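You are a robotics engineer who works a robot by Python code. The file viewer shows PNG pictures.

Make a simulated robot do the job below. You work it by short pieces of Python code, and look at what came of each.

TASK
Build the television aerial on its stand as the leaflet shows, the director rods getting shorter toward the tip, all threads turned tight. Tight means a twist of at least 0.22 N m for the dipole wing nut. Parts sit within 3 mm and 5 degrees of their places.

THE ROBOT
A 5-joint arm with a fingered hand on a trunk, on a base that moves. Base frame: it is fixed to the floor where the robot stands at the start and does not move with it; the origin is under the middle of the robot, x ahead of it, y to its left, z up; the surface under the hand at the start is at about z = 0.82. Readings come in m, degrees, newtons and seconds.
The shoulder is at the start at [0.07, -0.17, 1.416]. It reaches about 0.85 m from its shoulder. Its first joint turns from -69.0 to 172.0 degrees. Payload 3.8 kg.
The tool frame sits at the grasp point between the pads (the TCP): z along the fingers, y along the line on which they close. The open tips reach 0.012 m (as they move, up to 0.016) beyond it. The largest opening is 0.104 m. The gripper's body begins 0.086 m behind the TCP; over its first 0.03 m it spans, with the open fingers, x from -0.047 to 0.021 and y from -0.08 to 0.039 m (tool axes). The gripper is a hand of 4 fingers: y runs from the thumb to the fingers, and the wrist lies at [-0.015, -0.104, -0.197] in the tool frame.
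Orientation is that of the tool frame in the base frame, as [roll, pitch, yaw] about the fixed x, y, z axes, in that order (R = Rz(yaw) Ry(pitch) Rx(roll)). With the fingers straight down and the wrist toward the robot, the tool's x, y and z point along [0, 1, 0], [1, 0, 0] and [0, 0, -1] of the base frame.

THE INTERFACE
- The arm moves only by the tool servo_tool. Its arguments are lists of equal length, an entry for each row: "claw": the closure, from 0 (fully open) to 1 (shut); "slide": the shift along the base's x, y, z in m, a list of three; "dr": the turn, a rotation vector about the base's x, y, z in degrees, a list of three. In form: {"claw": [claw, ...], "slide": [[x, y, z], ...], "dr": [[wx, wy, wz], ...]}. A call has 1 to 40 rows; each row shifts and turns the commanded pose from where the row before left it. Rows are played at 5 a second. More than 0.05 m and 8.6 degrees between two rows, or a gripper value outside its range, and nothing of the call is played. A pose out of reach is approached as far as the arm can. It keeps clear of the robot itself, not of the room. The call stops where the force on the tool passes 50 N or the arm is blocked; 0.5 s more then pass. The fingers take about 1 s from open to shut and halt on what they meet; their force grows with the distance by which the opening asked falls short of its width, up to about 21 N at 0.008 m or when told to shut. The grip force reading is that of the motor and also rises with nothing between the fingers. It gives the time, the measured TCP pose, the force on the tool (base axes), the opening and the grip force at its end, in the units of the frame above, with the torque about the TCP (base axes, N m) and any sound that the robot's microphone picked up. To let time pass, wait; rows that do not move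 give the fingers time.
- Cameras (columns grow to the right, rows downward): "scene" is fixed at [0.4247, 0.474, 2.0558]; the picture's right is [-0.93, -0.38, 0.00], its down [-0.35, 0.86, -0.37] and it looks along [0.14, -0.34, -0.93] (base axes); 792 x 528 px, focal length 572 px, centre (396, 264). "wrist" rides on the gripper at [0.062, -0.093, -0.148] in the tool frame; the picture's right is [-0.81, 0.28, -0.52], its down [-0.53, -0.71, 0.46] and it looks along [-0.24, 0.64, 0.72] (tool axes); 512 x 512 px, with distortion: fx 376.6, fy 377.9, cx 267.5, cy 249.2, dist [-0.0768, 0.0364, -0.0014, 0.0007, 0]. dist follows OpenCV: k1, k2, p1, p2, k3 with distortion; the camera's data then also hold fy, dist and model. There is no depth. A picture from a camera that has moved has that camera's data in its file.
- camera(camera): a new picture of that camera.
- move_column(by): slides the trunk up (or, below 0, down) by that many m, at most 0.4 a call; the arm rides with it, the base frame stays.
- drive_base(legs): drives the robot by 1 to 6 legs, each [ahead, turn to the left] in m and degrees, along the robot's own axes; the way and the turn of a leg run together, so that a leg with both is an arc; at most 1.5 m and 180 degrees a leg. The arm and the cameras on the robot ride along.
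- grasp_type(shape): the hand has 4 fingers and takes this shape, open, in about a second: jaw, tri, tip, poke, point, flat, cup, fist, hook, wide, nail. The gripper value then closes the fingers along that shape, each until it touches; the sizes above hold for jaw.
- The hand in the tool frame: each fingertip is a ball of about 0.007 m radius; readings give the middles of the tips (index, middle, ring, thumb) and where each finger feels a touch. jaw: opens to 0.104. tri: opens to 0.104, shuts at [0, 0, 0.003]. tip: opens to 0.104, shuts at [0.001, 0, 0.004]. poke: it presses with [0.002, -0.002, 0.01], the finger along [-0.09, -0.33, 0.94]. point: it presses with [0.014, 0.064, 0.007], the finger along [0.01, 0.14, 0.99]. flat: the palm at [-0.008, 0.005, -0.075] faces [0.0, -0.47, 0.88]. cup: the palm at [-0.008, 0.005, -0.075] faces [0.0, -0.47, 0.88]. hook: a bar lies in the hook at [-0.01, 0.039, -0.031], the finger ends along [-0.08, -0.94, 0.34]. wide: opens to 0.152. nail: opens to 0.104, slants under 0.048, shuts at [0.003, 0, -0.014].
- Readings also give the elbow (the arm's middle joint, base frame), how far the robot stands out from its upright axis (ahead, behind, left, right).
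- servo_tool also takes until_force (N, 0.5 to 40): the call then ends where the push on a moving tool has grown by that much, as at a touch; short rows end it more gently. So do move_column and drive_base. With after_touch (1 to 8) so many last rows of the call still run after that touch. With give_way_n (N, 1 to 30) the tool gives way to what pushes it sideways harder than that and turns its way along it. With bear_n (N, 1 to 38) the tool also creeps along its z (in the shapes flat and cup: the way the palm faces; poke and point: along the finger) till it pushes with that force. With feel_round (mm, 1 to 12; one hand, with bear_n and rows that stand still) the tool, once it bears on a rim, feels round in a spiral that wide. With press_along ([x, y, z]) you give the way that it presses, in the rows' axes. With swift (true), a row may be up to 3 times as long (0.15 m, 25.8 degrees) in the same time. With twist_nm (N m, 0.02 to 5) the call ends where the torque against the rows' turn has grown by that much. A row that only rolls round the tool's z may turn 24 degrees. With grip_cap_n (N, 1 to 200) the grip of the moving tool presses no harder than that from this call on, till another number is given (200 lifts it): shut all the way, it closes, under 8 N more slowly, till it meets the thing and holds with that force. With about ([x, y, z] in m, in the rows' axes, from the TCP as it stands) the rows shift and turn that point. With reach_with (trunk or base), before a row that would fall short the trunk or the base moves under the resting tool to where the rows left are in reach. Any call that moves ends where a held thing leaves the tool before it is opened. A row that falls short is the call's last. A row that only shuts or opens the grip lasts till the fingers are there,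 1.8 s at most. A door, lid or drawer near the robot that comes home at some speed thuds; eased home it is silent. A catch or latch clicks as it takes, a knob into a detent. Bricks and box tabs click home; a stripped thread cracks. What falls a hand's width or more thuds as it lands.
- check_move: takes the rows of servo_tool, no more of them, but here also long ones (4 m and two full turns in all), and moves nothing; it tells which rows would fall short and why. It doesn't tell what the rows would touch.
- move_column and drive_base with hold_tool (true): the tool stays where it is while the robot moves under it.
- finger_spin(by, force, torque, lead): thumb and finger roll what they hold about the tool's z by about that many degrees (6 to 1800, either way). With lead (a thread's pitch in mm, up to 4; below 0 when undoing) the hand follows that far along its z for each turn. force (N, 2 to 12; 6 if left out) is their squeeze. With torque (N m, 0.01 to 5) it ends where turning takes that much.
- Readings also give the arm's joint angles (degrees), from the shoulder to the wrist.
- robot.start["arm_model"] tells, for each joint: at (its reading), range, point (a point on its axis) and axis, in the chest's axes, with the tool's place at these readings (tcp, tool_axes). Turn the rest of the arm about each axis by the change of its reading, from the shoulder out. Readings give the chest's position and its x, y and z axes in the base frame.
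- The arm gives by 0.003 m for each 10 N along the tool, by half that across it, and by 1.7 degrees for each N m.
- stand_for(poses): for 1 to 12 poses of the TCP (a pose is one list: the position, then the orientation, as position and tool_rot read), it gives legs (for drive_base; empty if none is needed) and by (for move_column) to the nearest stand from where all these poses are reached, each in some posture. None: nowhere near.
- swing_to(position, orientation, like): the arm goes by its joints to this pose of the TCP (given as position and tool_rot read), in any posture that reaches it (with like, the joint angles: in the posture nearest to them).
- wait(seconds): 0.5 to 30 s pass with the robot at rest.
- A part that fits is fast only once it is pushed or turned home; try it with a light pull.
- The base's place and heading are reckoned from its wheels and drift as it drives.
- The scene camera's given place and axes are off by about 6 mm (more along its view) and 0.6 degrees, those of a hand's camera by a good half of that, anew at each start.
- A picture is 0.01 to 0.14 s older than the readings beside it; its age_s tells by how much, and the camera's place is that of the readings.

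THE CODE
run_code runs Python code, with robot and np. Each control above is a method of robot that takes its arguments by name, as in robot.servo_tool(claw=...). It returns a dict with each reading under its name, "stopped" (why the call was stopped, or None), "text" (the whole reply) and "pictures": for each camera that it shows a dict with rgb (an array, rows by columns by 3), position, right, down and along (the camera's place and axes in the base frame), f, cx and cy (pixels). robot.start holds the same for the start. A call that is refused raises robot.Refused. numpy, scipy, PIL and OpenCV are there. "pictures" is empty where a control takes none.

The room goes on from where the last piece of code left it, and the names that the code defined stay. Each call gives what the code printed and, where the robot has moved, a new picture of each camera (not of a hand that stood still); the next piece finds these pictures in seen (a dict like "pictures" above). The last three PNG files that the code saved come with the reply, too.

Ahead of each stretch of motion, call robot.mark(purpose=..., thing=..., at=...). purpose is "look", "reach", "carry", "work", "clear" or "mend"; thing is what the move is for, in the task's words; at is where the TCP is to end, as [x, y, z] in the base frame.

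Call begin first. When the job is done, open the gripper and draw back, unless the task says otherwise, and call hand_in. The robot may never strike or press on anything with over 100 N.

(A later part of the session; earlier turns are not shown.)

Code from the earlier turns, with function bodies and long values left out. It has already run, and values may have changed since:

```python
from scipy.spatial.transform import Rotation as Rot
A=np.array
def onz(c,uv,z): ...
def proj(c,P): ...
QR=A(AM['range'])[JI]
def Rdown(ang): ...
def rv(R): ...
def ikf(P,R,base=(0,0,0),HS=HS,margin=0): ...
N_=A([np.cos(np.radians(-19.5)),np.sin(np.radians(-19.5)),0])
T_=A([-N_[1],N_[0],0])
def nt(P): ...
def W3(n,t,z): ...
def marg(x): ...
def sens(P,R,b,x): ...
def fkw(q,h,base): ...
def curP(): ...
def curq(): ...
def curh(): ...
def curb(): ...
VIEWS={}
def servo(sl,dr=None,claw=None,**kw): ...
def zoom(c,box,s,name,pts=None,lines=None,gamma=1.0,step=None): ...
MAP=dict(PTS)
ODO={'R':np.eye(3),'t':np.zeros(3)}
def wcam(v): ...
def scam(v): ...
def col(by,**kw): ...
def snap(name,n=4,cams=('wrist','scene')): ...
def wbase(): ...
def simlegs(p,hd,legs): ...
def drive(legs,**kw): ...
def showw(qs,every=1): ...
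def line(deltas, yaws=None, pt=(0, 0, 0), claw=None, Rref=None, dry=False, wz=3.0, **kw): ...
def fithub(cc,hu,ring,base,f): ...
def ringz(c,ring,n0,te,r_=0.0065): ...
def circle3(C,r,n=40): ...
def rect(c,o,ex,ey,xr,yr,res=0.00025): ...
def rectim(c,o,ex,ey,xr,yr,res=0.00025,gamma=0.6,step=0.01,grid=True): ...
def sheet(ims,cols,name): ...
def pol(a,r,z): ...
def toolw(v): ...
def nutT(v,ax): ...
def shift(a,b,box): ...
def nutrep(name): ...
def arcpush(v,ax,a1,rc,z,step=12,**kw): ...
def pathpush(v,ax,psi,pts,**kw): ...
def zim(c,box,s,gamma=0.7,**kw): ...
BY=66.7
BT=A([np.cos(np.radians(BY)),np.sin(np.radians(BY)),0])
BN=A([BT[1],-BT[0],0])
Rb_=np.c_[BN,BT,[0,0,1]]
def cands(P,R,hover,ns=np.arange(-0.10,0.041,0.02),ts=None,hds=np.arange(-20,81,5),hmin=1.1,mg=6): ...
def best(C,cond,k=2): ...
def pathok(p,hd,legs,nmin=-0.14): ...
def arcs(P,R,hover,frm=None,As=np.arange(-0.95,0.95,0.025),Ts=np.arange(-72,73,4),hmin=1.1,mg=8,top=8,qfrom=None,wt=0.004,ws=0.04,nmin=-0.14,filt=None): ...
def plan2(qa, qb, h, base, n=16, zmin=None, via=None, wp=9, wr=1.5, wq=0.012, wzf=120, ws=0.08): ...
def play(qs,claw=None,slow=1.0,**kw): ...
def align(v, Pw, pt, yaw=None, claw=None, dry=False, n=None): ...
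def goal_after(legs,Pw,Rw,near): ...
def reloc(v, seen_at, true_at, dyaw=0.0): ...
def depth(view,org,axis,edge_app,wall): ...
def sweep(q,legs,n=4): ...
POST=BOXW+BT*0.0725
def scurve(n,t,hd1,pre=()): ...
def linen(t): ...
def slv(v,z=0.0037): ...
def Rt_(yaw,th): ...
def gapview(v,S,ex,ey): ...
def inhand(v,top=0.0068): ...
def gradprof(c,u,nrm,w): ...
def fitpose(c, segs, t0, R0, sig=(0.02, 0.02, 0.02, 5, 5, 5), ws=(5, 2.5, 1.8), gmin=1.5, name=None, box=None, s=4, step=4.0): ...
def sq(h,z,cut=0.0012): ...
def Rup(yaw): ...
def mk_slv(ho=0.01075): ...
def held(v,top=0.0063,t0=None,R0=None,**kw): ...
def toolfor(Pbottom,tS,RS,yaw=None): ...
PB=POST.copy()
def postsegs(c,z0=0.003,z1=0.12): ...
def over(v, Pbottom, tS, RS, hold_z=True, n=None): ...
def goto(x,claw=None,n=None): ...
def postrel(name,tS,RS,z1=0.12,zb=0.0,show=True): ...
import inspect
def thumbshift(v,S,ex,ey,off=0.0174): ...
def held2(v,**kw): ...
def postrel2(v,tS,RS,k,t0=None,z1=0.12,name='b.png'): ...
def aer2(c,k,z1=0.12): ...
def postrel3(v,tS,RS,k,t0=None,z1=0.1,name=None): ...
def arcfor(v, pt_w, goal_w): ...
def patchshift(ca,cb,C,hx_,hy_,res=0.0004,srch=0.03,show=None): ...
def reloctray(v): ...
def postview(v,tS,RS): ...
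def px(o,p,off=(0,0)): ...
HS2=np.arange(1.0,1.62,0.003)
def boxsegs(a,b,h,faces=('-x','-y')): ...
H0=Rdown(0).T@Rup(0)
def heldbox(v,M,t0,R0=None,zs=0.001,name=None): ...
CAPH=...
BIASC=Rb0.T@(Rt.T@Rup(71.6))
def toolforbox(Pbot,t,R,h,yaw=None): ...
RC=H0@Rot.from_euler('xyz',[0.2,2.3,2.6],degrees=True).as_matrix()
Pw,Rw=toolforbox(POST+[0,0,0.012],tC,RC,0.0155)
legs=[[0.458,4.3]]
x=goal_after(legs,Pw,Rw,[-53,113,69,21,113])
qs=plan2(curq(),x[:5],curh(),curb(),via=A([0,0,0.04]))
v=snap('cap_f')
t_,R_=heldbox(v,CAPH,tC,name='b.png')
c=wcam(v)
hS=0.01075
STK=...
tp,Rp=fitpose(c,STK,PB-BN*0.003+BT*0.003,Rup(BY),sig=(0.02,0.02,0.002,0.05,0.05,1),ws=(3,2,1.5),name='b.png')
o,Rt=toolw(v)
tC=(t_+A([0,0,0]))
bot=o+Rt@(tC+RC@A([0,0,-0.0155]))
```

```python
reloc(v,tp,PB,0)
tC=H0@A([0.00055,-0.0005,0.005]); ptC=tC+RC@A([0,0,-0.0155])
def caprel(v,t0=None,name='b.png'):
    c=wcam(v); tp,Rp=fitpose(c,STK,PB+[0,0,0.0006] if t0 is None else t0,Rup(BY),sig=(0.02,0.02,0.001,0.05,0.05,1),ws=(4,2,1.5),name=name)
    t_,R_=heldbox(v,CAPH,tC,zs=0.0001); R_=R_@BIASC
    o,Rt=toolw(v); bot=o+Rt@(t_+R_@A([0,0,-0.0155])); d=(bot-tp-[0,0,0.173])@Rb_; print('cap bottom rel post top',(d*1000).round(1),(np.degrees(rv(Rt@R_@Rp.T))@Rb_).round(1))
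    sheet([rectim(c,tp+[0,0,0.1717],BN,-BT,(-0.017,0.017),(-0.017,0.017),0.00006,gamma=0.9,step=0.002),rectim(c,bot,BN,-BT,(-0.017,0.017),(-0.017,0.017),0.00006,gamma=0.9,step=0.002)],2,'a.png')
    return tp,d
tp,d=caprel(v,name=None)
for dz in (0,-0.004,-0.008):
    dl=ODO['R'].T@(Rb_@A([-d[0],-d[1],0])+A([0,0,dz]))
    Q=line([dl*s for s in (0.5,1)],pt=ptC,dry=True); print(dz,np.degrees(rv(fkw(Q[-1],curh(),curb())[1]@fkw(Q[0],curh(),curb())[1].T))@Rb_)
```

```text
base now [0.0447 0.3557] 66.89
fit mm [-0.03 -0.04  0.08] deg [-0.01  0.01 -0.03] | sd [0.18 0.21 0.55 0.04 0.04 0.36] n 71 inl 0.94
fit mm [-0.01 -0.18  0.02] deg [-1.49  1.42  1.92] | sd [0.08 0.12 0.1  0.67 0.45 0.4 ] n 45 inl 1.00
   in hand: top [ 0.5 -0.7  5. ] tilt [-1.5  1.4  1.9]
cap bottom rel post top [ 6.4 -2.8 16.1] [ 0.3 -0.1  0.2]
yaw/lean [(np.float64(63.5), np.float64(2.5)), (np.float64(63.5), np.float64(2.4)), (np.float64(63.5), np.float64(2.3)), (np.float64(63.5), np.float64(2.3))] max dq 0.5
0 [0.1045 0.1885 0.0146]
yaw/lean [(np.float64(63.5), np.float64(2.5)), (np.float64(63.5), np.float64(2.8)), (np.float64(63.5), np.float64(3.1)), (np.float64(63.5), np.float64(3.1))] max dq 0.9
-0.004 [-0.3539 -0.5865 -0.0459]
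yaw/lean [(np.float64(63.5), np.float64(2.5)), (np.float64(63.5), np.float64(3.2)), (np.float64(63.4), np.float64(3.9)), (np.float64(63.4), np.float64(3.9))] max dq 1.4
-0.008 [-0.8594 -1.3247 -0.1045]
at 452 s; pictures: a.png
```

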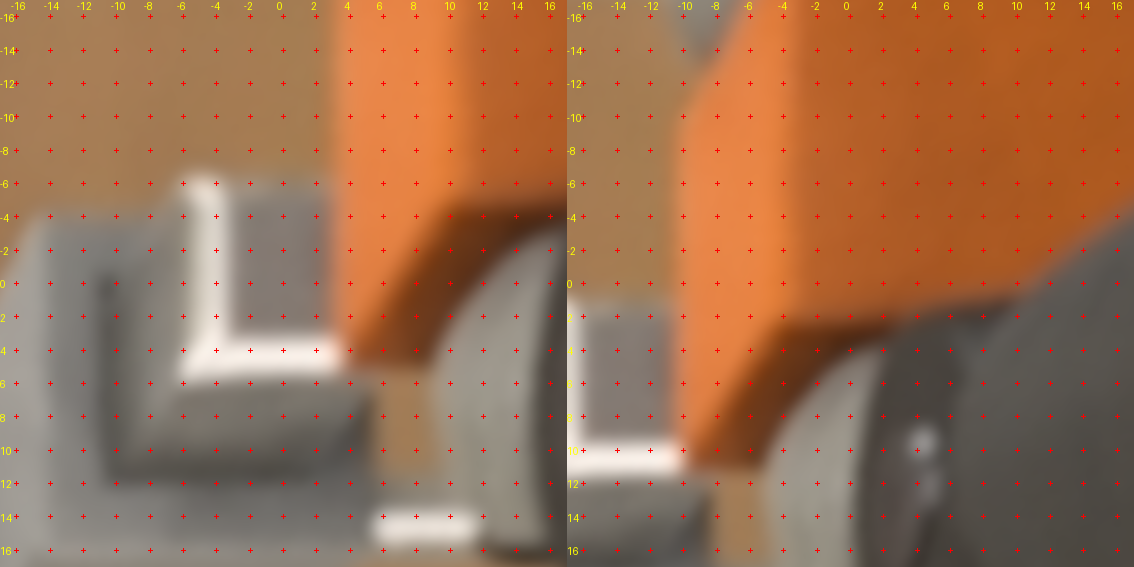

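```python
dl=ODO['R'].T@(Rb_@A([-d[0],-d[1]*0.9,0])+A([0,0,-0.001]))
r=line([dl*s for s in (0.4,0.8,1)],pt=ptC)
v=snap('cap_g'); tp,d=caprel(v)
```

```text
yaw/lean [(np.float64(63.5), np.float64(2.5)), (np.float64(63.5), np.float64(2.5)), (np.float64(63.5), np.float64(2.5)), (np.float64(63.5), np.float64(2.5)), (np.float64(63.5), np.float64(2.5))] max dq 0.4
stop: None | P [0.8921 0.5662 1.1352] nt [0.6519 0.8315 1.1352] rpy [179.9, 2.5, 153.6] F [-0.3, 0.2, -0.1] T [-0.04, 0.0, -0.02] gap 0.0191 gf 12.1
   q [-54.9 118.3  71.7  14.4 118.9] h 1.4449 base [0.161, 0.3209, 66.2] clk 452.5
    {'touch': [[0.0079, 0.0108, 0.0043], [-0.0091, 0.0109, 0.0021], None, [-0.0001, -0.0108, 0.0025]], "joints allow a turn about the tool's z of": [0.0, 0.0]}
fit mm [-0.11  1.76 -0.16] deg [0.01 0.04 0.06] | sd [0.21 0.21 0.56 0.04 0.04 0.42] n 71 inl 0.93
fit mm [ 0.01 -0.09  0.01] deg [-1.74  1.19  1.83] | sd [0.08 0.12 0.1  0.67 0.45 0.4 ] n 45 inl 1.00
   in hand: top [ 0.6 -0.6  5. ] tilt [-1.7  1.2  1.8]
cap bottom rel post top [-1.4  0.8 12.3] [-0.  -0.3 -0. ]
at 453 s; pictures: scene, wrist, b.png, a.png
```

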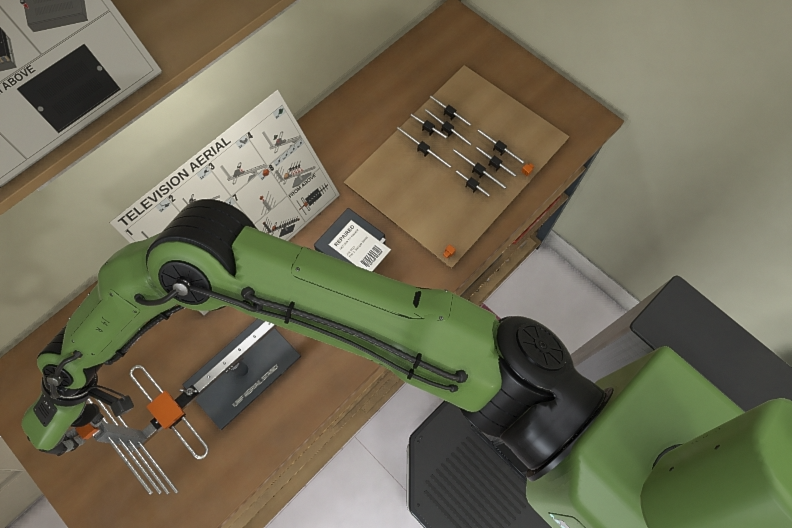

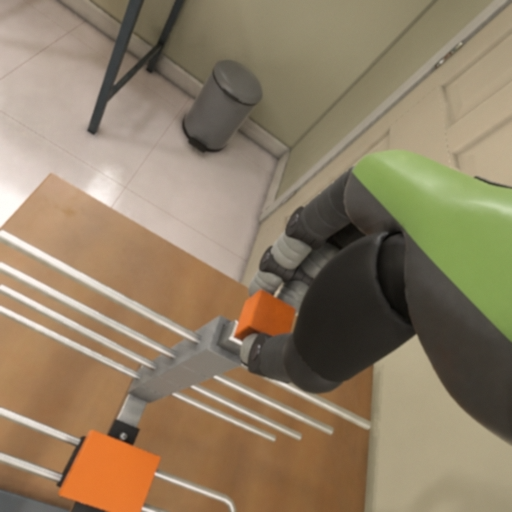

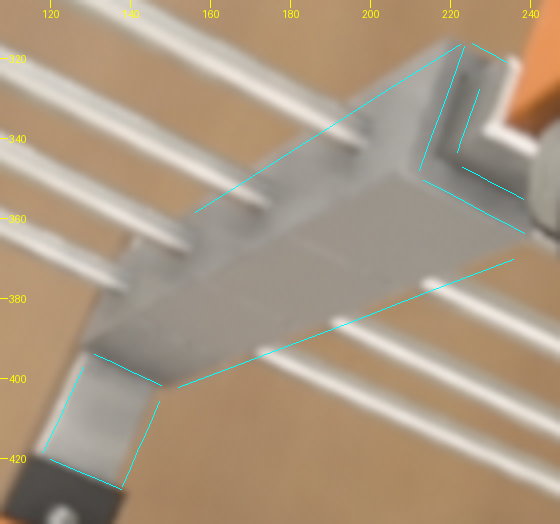

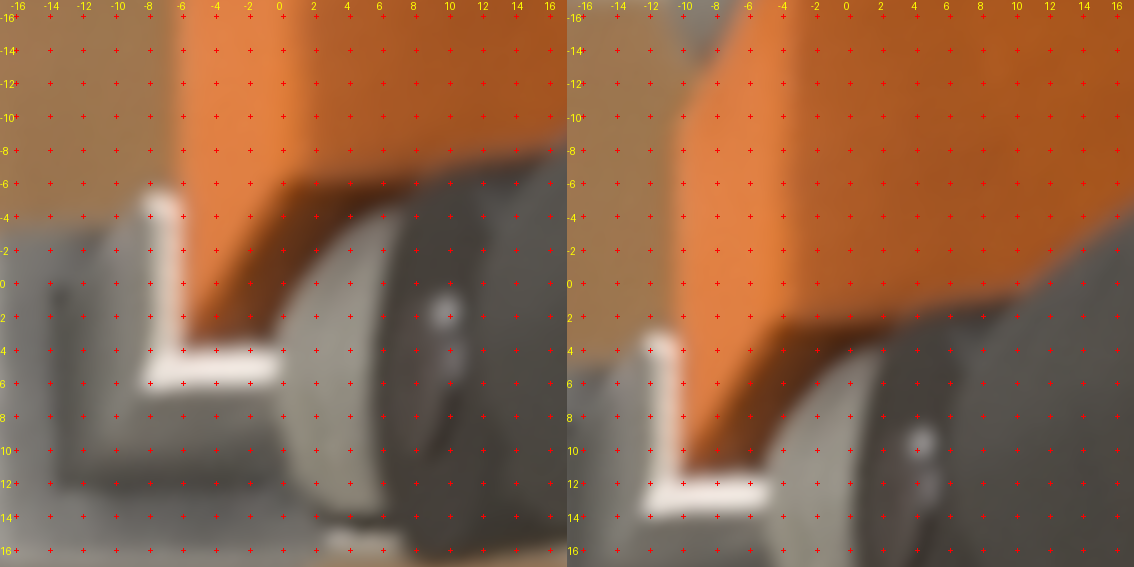

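```python
tp,d=caprel(v,t0=tp-BN*0.0026-BT*0.0006)
```

```text
fit mm [ 0.62  0.18 -0.2 ] deg [-0.01 -0.    0.34] | sd [0.2  0.22 0.59 0.04 0.04 0.36] n 71 inl 0.97
fit mm [ 0.01 -0.09  0.01] deg [-1.74  1.19  1.83] | sd [0.08 0.12 0.1  0.67 0.45 0.4 ] n 45 inl 1.00
   in hand: top [ 0.6 -0.6  5. ] tilt [-1.7  1.2  1.8]
cap bottom rel post top [ 0.6  1.2 12.5] [-0.  -0.3 -0.3]
at 453 s; pictures: b.png, a.png
```

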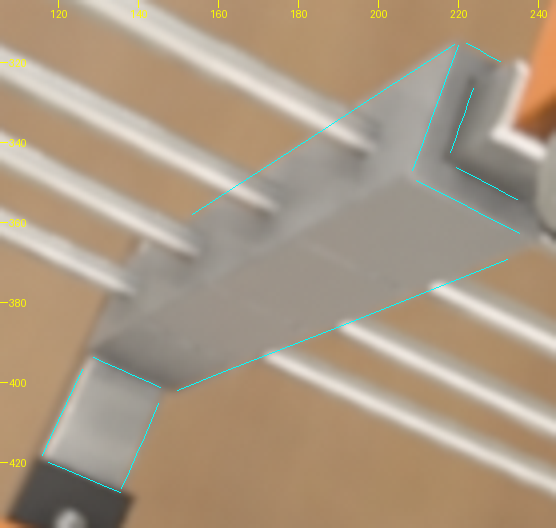

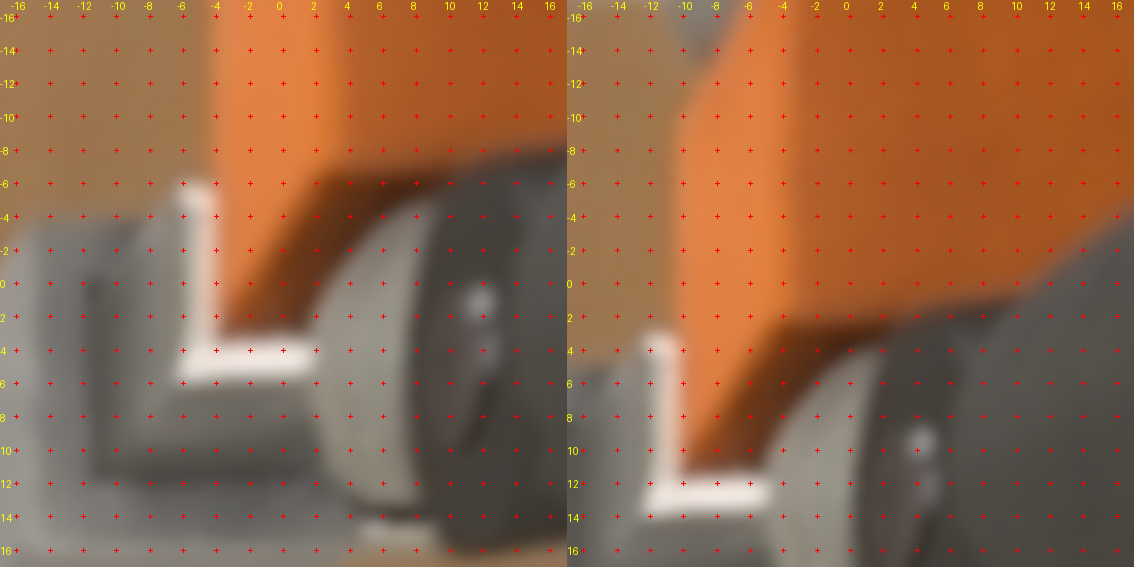

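```python
r=col(-0.025,until_force=4); print(r.get('heard'))
v=snap('cap_h'); tp,d=caprel(v,t0=tp)
```

```text
stop: None | P [0.8906 0.565  1.1112] nt [0.6509 0.8299 1.1112] rpy [180.0, 2.5, 153.6] F [-0.9, 0.7, 0.3] T [-0.02, 0.02, 0.02] gap 0.0191 gf 11.9
   q [-55.  118.3  71.7  14.2 118.9] h 1.4221 base [0.161, 0.3209, 66.2] clk 454.6
    {'touch': [[0.0077, 0.0119, 0.0042], [-0.009, 0.0113, 0.0025], None, [-0.0002, -0.0106, 0.0034]]}
None
fit mm [ 0.28 -2.27  2.17] deg [-0.05  0.01 -0.47] | sd [0.18 0.19 0.47 0.04 0.04 0.33] n 69 inl 0.97
fit mm [ 0.18 -0.14  0.01] deg [-1.61  3.71  2.45] | sd [0.07 0.11 0.1  0.64 0.44 0.4 ] n 45 inl 1.00
   in hand: top [ 0.7 -0.6  5. ] tilt [-1.6  3.7  2.4]
cap bottom rel post top [ -0.2   1.1 -13.6] [0.1 2.1 1.1]
at 455 s; pictures: scene, wrist, b.png, a.png
```

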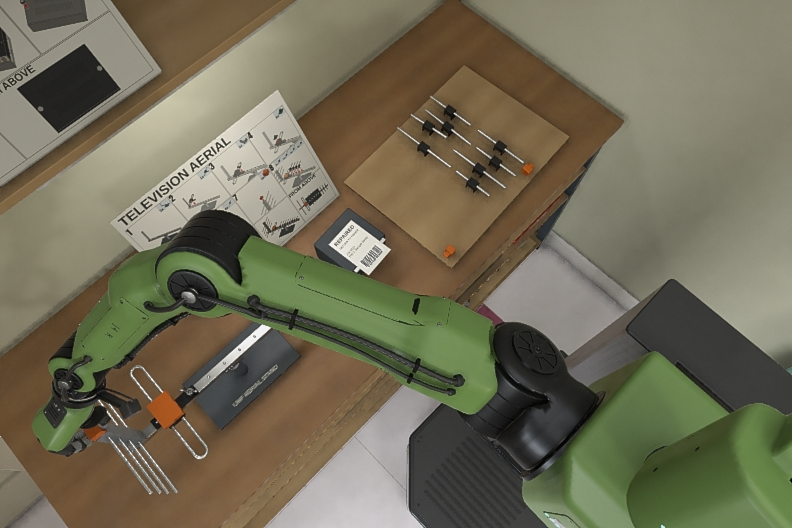

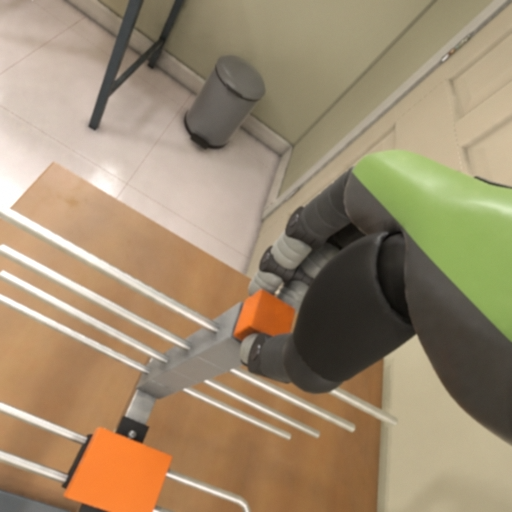

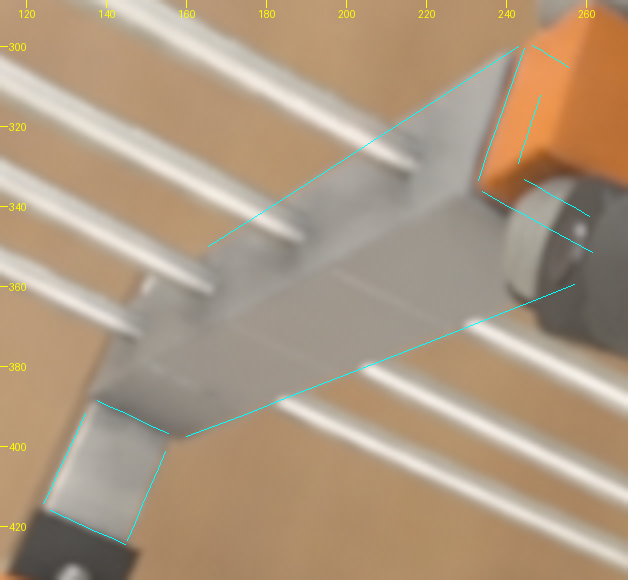

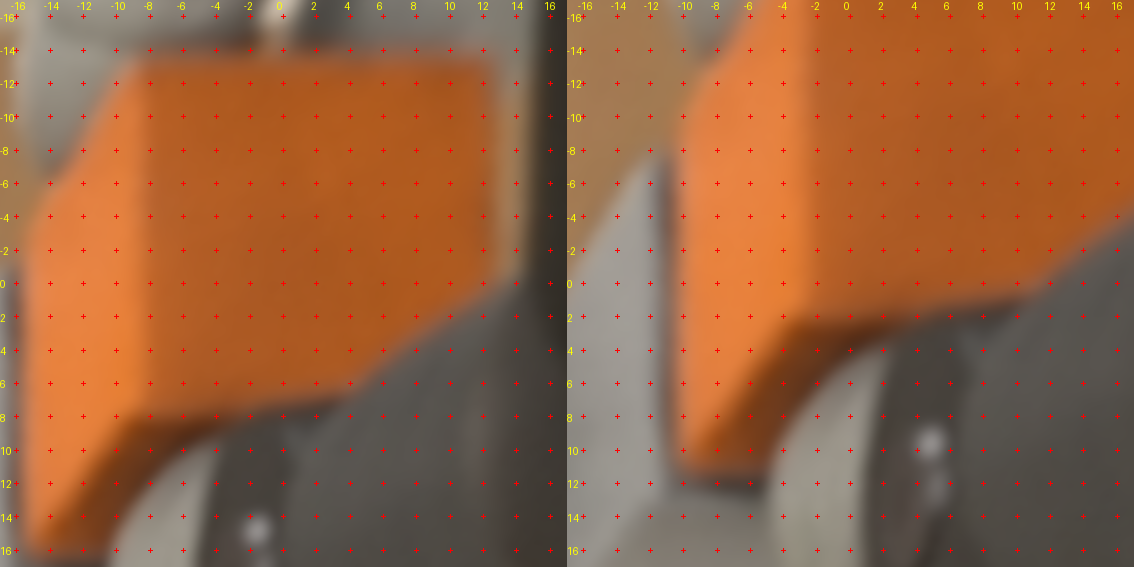

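```python
robot.mark(purpose='work',thing='post cap',at=(curP()+[0,0,-0.004]).tolist())
r=col(-0.010,until_force=12); print(r.get('heard'), r['text'][-300:])
v=snap('cap_i'); zoom(v['wrist'],(200,270,320,390),7,'b.png')
```

```text
stop: the force on the tool changed by as much as was asked; the commanded pose is now the measured one | P [0.8924 0.5681 1.1085] nt [0.6516 0.8334 1.1085] rpy [180.0, 2.4, 153.6] F [-4.1, -3.0, 5.6] T [-0.03, 0.04, 0.03] gap 0.02 gf 11.7
   q [-54.9 118.8  70.8  15.4 119.4] h 1.4134 base [0.161, 0.3209, 66.2] clk 455.9
    {'touch': [[0.0065, 0.0089, 0.0027], [-0.0092, 0.0089, 0.0035], None, [-0.0002, -0.0129, 0.0012]], 'heard': 'snap'}
snap 209, 66.2]
stands out: [0.575, 0.272, 0.309, 0.627]
chest position: [0.159, 0.3212, 1.4134]
chest axes: [[0.4057, 0.914, 0.0012], [-0.914, 0.4057, -0.0005], [-0.0009, -0.0009, 1.0]]
heard: snap
stopped: the force on the tool changed by as much as was asked; the commanded pose is now the measured one
at 456 s; pictures: scene, wrist, b.png
```

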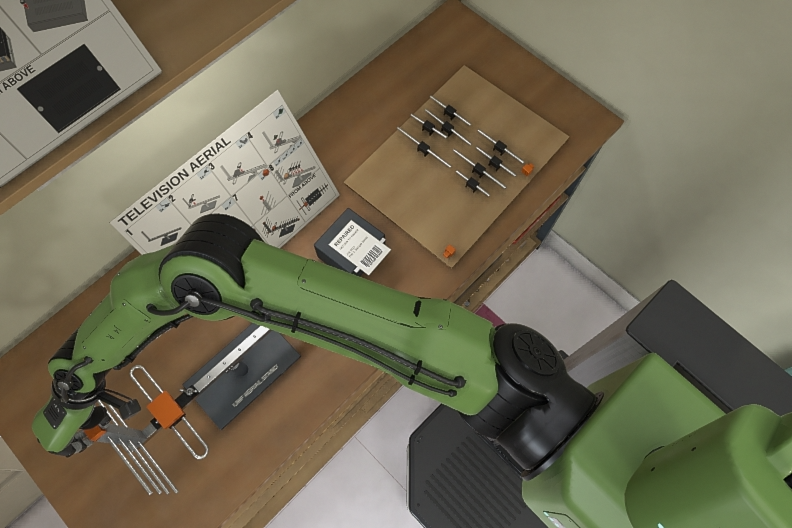

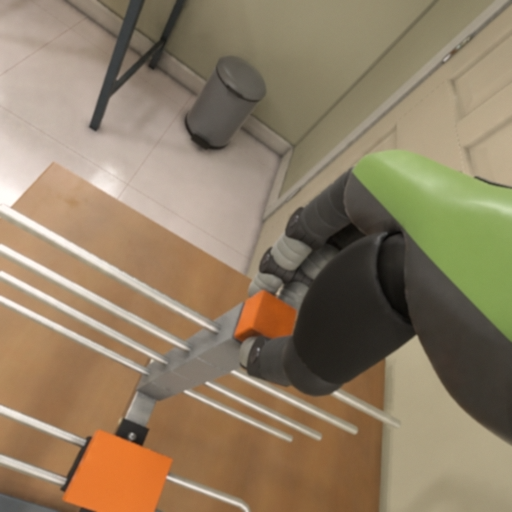

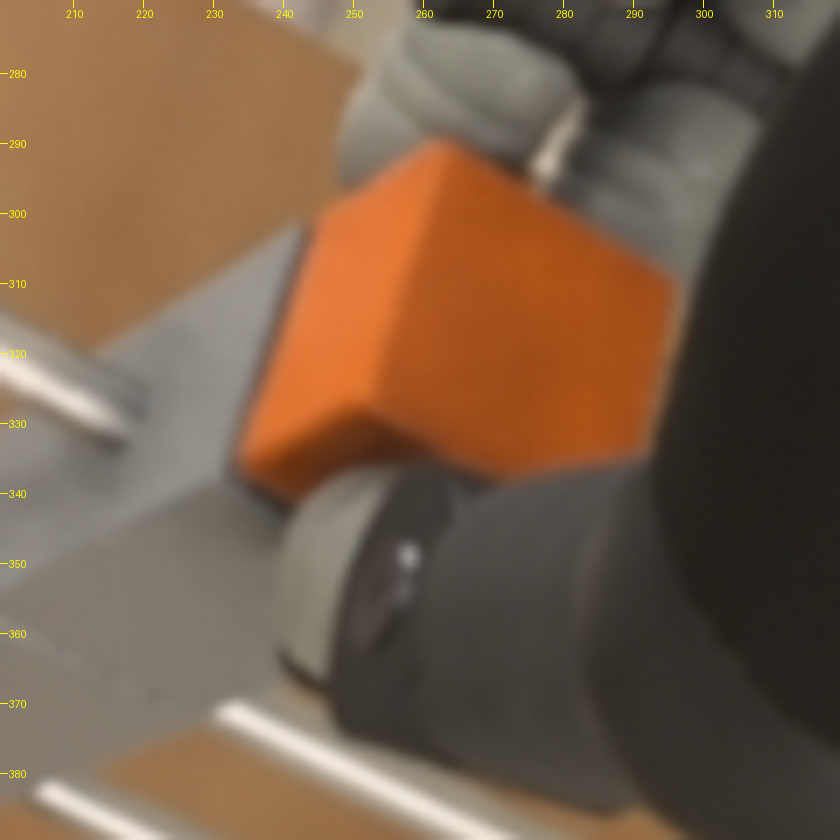

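```python
robot.mark(purpose='clear',thing='post cap',at=(curP()+[0,0,0.03]).tolist())
r=col(0.005)
r=servo([[0,0,0]]*3,claw=0.66)
r=col(0.03)
v=snap('cap_up'); c=wcam(v); tp,Rp=fitpose(c,STK[:2]+STK[3:7],PB+[0,0,0.0006],Rup(BY),sig=(0.02,0.02,0.0005,0.05,0.05,1),ws=(5,3,2,1.5),name='b.png')
c=scam(v); sheet([rectim(c,W3(0.63,-0.11,0.853),N_,-T_,(-0.17,0.18),(-0.09,0.09),0.00022,gamma=0.7)],1,'a.png')
print({k:nt(p).round(4).tolist() for k,p in MAP.items() if k[0] in 'fns'})
```

```text
stop: None | P [0.8935 0.5682 1.1103] nt [0.6526 0.8339 1.1103] rpy [180.0, 2.1, 153.9] F [-3.0, -1.7, -0.7] T [-0.01, -0.01, 0.0] gap 0.0194 gf 11.3
   q [-54.7 118.5  70.9  15.6 119.1] h 1.4172 base [0.161, 0.3209, 66.2] clk 456.5
    {'touch': [[0.0095, 0.0088, 0.0024], [-0.0091, 0.0094, 0.0031], None, [-0.0006, -0.0127, 0.0021]]}
stop: None | P [0.8942 0.5673 1.1117] nt [0.6535 0.8333 1.1117] rpy [179.8, 2.2, 153.7] F [1.0, 0.4, 0.8] T [0.02, 0.01, 0.0] gap 0.0367 gf 0.1
   q [-54.6 118.5  70.8  15.6 119.1] h 1.4172 base [0.161, 0.3209, 66.2] clk 458.1
    {'mean force': [-1.25, -0.61, -0.83], "joints allow a turn about the tool's z of": [0.0, 0.0]}
stop: None | P [0.8941 0.5674 1.1412] nt [0.6534 0.8333 1.1412] rpy [179.9, 2.2, 153.7] F [0.0, 0.1, -0.1] T [0.0, 0.06, 0.01] gap 0.0371 gf 0.1
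   q [-54.7 118.6  70.9  15.3 119.2] h 1.4457 base [0.161, 0.3209, 66.2] clk 459.2
fit mm [ 0.49 -0.1  -0.04] deg [-0.01 -0.02  0.14] | sd [0.18 0.18 0.49 0.05 0.05 0.45] n 46 inl 0.98
{'f1a': [0.7879, -0.046, 0.8514], 'f1b': [0.6166, -0.0469, 0.8534], 'f2a': [0.7881, -0.097, 0.8517], 'f2b': [0.6773, -0.1043, 0.8536], 'f3a': [0.7706, -0.1326, 0.8513], 'f3b': [0.6198, -0.1281, 0.8531], 'f4a': [0.788, -0.1716, 0.8511], 'f4b': [0.6566, -0.1722, 0.8528], 'n1a': [0.6335, -0.1726, 0.8512], 'n1b': [0.4926, -0.1737, 0.8523], 'n2a': [0.6049, -0.131, 0.8518], 'n3a': [0.6427, -0.0889, 0.8521], 'n4a': [0.5993, -0.0471, 0.852], 's7': [0.6349, 0.632, 0.9428], 's8': [0.6376, 0.671, 0.9411], 'n4b': [0.4981, -0.0469, 0.8549], 'nutH': [0.4767, -0.0121, 0.8405], 'nutW1': [0.4771, 0.0032, 0.8482], 'nutW2': [0.4768, -0.0235, 0.8491], 's3': [0.6238, 0.4816, 0.9506], 's4': [0.6284, 0.5188, 0.9447], 's5': [0.6316, 0.5567, 0.9421], 's6': [0.634, 0.595, 0.9407]}
at 459 s; pictures: scene, wrist, b.png, a.png
```

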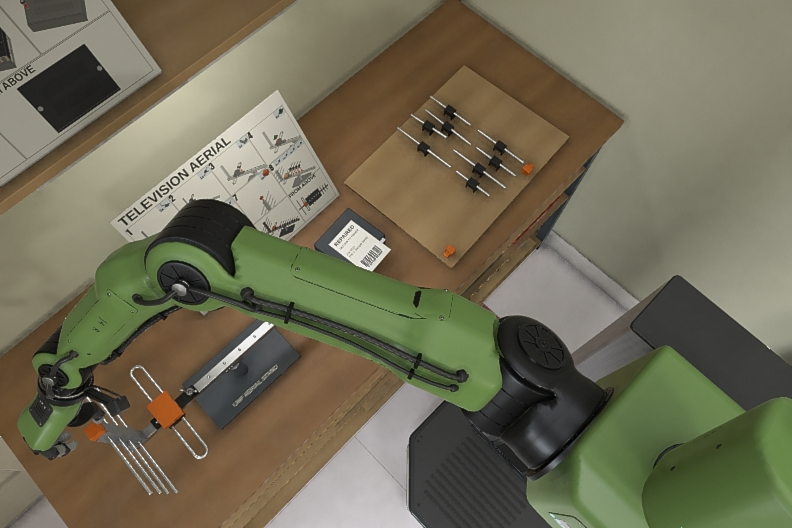

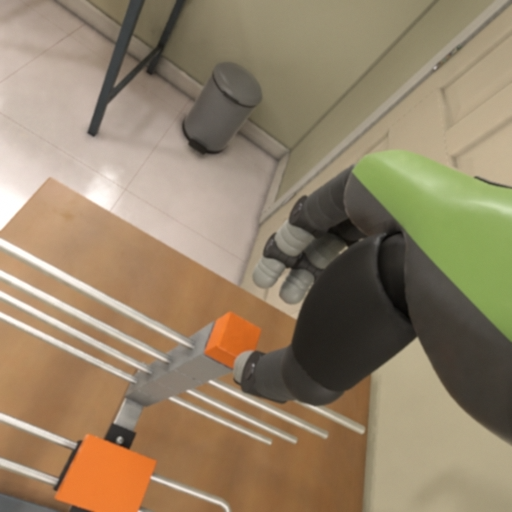

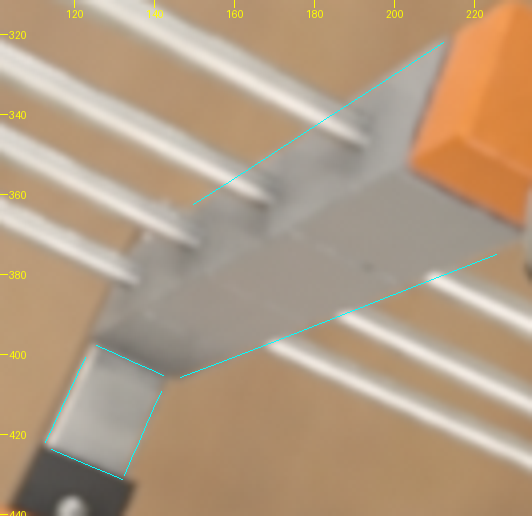

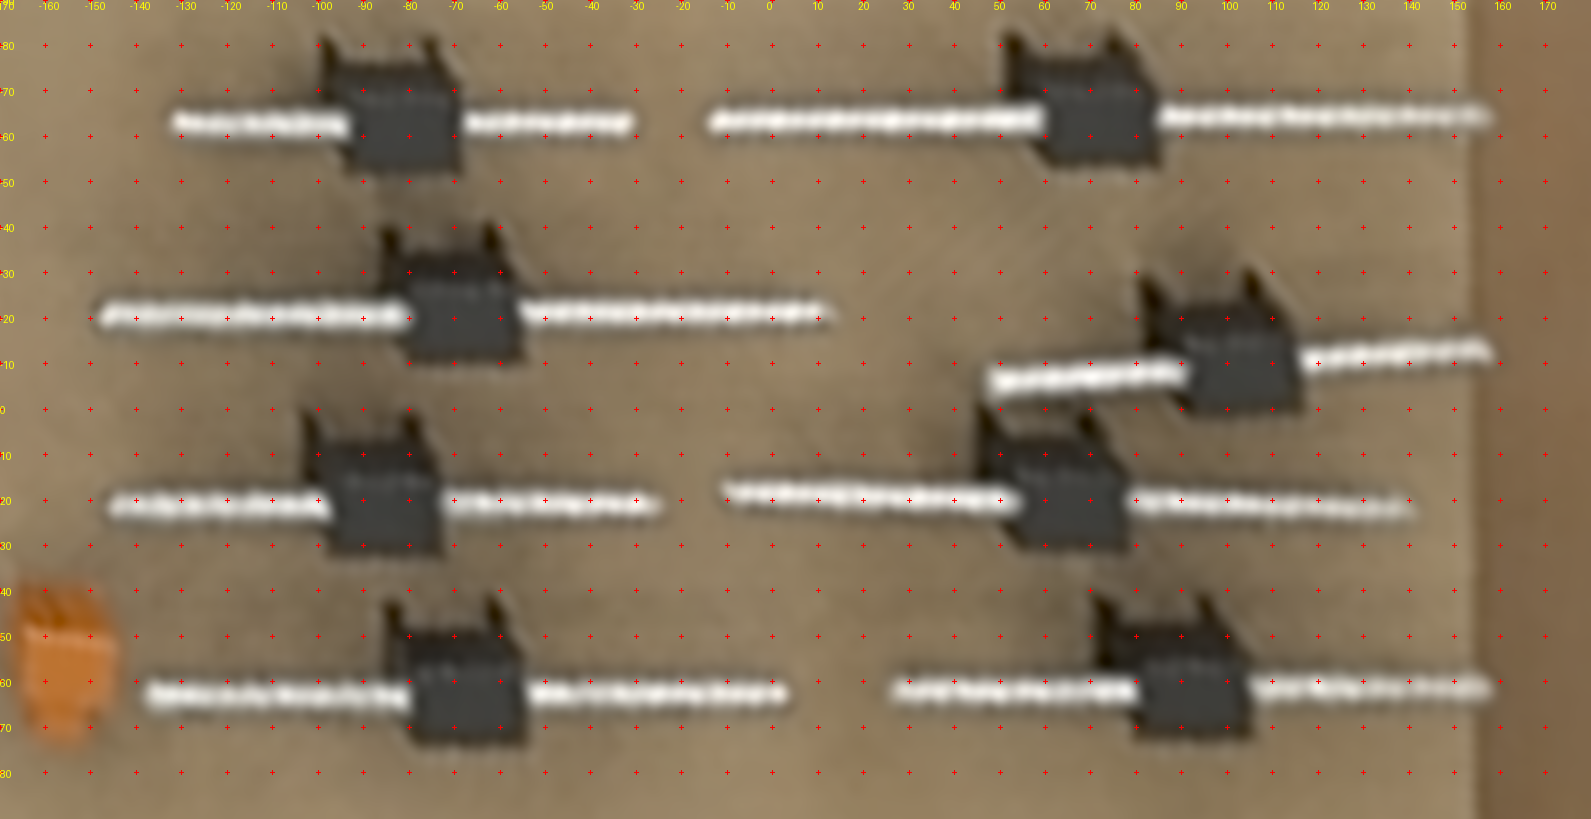

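```python
reloc(v,tp,PB,0)
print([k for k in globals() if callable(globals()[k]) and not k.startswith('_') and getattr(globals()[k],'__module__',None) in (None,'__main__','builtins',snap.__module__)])
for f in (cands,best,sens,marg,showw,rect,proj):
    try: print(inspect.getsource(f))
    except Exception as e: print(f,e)
print(QR)
```

```text
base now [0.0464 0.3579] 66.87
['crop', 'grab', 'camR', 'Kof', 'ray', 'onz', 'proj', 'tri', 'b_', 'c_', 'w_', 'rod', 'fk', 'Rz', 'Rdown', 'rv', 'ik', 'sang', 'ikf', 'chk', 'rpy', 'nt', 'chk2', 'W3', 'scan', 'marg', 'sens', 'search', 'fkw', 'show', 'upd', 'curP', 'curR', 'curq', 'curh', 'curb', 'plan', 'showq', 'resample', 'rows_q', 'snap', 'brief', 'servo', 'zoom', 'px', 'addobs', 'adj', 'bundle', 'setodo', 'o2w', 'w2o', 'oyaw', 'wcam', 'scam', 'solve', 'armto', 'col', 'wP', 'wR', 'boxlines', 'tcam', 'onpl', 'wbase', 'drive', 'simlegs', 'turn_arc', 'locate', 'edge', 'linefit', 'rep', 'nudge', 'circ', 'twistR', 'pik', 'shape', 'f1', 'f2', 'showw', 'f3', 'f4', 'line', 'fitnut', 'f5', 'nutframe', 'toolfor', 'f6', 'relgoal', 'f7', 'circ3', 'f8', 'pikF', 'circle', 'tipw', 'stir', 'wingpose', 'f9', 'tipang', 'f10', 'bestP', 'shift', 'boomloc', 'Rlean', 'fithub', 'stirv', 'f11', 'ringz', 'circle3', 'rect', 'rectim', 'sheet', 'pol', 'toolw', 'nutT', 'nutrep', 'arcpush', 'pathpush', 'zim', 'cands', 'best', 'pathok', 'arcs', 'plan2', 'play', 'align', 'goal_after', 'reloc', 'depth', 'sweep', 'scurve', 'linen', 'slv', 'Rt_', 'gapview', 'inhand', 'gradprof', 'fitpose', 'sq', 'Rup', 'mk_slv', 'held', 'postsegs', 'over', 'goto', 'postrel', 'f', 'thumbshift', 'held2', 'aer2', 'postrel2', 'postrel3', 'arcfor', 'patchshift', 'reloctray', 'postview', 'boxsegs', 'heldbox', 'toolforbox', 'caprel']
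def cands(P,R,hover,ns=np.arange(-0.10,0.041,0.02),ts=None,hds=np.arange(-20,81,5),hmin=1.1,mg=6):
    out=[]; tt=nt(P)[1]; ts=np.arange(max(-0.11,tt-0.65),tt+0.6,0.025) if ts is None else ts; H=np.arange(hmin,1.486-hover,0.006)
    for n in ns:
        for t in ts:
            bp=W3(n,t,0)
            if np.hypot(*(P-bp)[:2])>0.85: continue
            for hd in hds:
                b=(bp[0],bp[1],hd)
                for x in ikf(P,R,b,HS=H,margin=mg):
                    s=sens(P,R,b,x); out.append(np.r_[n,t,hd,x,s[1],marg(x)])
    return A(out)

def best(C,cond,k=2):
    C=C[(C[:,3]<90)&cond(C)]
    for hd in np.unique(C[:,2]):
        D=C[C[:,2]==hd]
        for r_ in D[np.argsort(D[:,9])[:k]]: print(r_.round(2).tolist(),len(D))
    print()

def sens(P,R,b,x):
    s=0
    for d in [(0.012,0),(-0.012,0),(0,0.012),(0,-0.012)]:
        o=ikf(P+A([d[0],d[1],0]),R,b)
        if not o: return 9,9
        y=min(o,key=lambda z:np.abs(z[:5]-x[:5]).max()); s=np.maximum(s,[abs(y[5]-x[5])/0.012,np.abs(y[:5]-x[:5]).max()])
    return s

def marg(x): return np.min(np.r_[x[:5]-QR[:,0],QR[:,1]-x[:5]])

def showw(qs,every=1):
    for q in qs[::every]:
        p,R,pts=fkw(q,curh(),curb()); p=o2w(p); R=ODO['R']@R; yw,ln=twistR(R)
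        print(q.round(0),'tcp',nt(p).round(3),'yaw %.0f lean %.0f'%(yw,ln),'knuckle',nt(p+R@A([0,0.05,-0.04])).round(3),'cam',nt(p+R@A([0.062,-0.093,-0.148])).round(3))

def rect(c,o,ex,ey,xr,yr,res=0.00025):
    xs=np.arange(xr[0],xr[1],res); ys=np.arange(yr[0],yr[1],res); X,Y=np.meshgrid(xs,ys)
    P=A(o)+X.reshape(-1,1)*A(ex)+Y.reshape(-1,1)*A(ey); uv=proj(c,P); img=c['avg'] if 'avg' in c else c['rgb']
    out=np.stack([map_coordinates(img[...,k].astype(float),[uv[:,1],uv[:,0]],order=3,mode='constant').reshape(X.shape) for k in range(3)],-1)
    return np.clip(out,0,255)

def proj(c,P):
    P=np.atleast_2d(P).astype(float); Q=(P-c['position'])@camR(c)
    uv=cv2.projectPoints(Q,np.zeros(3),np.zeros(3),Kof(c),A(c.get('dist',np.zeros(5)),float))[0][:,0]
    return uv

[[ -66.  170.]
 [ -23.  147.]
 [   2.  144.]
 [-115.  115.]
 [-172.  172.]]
at 459 s; pictures: none, as the robot has not moved
```

```python
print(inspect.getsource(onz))
c=scam(VIEWS['cap_up'])
for u,z in (((623,120),0.82),((459,0),0.82),((540,60),0.82),((556,238),0.0),((735,385),0.0),((690,350),0.0)):
    print(u,z,nt(onz(c,u,z)).round(3))
DIR={'f1':(0.7025,-0.0462,70.7,0.173),'n3':(0.562,-0.089,70.6,0.163),'f3':(0.6955,-0.1302,69.0,0.152),'n1':(0.563,-0.1732,70.6,0.144),'f4':(0.7225,-0.172,70.7,0.132),'n2':(0.5445,-0.131,70.5,0.121),'f2':(0.733,-0.1006,74.2,0.110),'n4':(0.5487,-0.047,70.5,0.102)}
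for k,(n_,t_,yw,L) in DIR.items():
    P=W3(n_,t_,0.855); R=Rdown(yw); print(k)
    for hd in (66.7,60,50,40,30):
        for nb in (0.04,0.0,-0.05):
            pb=W3(nb,-0.095,0); o=[x for x in ikf(P,R,(pb[0],pb[1],hd),HS=HS2,margin=2) if x[0]<90]
            for x in o:
                el=nt(fkw(x[:5],x[5],(pb[0],pb[1],hd))[2][2])
                print('   hd',hd,'n',nb,x.round(2).tolist(),'sens',A(sens(P,R,(pb[0],pb[1],hd),x)).round(1),'elbow',el.round(2))
```

```text
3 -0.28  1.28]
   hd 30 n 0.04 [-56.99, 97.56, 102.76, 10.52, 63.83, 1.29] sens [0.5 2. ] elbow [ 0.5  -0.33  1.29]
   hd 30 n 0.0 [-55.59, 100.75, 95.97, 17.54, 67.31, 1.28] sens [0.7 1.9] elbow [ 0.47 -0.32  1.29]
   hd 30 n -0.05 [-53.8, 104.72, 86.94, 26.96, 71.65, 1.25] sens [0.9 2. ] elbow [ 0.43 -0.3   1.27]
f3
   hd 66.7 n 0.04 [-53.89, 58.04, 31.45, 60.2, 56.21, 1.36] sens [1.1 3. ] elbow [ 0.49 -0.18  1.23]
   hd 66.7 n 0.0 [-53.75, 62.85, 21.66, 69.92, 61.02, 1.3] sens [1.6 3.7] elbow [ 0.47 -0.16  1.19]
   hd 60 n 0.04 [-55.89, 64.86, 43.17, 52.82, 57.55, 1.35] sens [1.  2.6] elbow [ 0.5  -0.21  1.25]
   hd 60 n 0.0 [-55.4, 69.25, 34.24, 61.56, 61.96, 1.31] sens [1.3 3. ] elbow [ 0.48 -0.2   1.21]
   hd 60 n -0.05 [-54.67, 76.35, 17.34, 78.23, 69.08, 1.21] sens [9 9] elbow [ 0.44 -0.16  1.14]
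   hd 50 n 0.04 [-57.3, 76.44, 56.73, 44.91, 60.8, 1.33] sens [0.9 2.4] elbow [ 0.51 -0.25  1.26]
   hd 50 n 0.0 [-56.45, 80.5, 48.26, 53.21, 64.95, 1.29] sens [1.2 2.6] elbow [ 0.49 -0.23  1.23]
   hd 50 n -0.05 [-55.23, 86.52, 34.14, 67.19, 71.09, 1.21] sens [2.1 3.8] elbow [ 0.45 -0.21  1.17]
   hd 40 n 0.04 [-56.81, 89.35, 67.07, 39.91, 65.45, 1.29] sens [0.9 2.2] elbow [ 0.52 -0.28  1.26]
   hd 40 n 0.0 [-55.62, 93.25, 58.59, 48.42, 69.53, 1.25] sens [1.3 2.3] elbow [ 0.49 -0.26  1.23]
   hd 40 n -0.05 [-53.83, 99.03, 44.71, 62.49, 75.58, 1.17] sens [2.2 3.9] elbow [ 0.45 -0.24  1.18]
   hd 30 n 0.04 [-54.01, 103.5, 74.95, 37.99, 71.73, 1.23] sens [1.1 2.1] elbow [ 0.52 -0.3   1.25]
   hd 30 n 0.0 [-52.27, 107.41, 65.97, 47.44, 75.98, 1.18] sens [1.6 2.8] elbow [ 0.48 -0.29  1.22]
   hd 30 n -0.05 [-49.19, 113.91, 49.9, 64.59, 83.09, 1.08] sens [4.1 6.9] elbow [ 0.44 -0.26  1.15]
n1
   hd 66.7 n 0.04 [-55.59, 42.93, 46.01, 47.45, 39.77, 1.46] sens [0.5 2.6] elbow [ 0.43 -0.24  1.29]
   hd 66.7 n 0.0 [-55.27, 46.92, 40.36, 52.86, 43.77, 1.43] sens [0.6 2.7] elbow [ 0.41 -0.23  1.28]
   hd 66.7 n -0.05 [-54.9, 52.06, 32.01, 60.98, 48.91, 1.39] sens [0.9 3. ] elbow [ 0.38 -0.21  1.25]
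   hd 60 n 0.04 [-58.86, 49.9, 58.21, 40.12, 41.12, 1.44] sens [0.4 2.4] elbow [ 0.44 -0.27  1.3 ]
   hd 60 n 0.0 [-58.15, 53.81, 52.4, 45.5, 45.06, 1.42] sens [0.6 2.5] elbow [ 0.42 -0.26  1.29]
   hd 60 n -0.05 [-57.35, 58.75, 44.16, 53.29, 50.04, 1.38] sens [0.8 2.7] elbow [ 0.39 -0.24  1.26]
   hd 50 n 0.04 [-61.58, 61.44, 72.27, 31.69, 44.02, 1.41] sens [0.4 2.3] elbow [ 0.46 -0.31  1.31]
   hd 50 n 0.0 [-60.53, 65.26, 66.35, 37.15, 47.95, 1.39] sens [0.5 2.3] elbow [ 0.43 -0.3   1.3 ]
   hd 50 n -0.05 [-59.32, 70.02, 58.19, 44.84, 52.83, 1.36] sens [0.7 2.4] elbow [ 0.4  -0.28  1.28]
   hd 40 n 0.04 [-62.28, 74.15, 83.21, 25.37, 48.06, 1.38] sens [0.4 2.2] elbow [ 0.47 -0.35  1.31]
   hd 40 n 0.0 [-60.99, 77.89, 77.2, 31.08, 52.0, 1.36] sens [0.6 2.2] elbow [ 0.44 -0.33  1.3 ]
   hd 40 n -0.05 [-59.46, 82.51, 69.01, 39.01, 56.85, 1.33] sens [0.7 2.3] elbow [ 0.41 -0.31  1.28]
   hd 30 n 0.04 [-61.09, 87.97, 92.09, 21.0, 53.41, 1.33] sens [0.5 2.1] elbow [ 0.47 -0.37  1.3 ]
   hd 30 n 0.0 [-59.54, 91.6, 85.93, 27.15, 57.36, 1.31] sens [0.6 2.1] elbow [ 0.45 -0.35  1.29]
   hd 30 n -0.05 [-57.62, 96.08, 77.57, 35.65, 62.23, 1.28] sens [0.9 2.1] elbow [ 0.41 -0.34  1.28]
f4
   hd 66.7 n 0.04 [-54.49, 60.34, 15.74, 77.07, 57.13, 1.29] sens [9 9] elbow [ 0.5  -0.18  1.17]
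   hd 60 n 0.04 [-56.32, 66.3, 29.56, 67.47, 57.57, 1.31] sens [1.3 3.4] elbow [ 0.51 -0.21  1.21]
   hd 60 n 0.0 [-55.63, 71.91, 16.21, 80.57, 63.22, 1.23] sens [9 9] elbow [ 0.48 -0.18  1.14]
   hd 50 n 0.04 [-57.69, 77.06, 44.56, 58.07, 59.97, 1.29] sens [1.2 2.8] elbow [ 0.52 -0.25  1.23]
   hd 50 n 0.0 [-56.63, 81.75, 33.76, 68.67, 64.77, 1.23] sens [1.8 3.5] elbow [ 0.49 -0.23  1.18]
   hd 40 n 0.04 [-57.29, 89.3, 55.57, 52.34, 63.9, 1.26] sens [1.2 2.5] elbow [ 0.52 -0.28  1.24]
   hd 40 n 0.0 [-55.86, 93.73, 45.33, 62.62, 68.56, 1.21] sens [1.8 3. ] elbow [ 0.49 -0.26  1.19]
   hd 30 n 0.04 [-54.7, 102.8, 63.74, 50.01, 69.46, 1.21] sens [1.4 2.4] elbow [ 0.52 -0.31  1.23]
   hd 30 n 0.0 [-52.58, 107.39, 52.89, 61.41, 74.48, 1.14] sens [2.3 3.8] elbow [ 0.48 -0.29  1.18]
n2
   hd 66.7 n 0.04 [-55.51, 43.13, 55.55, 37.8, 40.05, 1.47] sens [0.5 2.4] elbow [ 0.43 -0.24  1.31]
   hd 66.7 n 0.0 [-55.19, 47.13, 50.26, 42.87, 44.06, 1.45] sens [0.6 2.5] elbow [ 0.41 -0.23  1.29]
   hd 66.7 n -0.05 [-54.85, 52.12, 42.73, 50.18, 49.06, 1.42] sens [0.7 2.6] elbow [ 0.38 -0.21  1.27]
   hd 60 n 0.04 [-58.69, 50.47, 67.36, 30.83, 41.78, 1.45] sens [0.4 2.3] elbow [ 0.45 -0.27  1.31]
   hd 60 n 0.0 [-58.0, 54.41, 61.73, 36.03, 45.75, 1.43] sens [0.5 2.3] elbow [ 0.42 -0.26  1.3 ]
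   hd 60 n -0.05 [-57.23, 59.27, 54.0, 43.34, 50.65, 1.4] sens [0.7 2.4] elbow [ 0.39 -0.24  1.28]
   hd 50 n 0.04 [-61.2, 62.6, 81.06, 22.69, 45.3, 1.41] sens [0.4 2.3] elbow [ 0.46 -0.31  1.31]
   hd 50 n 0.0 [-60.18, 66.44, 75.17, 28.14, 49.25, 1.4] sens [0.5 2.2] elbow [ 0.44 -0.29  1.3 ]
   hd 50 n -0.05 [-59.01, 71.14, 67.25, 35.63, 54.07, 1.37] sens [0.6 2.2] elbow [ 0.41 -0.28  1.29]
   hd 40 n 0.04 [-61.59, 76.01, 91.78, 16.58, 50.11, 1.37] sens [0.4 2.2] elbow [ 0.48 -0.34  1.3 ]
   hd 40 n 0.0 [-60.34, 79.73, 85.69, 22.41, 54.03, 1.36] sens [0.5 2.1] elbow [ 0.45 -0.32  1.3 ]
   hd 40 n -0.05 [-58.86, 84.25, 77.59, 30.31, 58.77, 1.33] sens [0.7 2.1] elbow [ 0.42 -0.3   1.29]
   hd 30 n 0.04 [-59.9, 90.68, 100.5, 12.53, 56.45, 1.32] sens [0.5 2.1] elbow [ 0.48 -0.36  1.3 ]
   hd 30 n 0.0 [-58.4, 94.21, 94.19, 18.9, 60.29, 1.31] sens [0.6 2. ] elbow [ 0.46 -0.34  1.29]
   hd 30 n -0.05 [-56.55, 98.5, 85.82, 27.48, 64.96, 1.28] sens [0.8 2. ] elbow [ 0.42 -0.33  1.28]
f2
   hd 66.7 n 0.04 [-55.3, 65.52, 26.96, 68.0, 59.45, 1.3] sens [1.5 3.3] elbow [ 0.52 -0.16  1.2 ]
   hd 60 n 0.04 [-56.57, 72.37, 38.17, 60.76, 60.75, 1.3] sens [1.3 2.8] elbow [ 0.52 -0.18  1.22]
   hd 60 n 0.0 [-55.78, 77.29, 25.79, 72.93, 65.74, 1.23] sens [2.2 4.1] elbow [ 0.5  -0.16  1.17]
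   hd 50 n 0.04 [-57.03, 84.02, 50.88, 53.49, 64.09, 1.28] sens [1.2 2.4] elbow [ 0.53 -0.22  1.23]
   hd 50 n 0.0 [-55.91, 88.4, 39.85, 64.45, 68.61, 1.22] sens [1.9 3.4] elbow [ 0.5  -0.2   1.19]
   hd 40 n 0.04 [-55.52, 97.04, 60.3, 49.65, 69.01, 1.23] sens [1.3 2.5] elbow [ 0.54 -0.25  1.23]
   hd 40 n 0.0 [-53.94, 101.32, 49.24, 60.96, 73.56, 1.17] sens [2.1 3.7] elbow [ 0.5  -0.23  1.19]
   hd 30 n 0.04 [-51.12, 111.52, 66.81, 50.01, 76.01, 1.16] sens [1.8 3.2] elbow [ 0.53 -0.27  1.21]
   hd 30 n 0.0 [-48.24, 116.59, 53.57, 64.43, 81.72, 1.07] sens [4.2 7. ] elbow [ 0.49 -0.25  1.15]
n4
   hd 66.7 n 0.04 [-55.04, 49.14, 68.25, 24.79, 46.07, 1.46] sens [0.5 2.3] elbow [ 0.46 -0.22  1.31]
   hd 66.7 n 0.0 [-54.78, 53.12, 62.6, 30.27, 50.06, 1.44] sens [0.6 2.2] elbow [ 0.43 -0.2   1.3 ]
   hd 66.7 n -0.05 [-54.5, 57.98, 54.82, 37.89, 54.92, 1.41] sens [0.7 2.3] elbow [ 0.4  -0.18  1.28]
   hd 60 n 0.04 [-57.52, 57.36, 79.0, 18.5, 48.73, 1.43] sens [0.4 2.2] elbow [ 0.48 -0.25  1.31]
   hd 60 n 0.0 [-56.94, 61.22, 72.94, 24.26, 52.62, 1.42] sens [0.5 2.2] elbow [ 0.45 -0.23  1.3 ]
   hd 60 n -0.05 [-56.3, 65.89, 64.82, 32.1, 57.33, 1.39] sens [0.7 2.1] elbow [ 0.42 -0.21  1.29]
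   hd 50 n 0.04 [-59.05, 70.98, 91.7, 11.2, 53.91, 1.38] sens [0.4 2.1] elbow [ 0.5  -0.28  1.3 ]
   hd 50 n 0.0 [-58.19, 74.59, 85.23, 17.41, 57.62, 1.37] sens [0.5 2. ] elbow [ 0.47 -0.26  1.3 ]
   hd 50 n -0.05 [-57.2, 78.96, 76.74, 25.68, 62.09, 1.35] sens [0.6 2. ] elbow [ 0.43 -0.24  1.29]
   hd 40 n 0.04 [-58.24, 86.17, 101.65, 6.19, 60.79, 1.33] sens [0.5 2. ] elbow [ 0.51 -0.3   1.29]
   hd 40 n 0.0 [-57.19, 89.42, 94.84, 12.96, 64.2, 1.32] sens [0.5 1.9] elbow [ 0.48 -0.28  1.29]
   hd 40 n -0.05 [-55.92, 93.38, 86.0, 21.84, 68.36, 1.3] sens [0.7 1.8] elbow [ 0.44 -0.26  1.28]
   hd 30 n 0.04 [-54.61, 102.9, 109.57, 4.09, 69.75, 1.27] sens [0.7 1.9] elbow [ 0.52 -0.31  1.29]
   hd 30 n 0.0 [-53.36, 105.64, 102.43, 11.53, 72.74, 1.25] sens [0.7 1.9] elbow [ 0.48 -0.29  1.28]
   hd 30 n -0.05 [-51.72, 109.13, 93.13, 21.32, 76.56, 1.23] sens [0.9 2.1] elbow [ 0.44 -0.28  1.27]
at 459 s; pictures: none, as the robot has not moved
```

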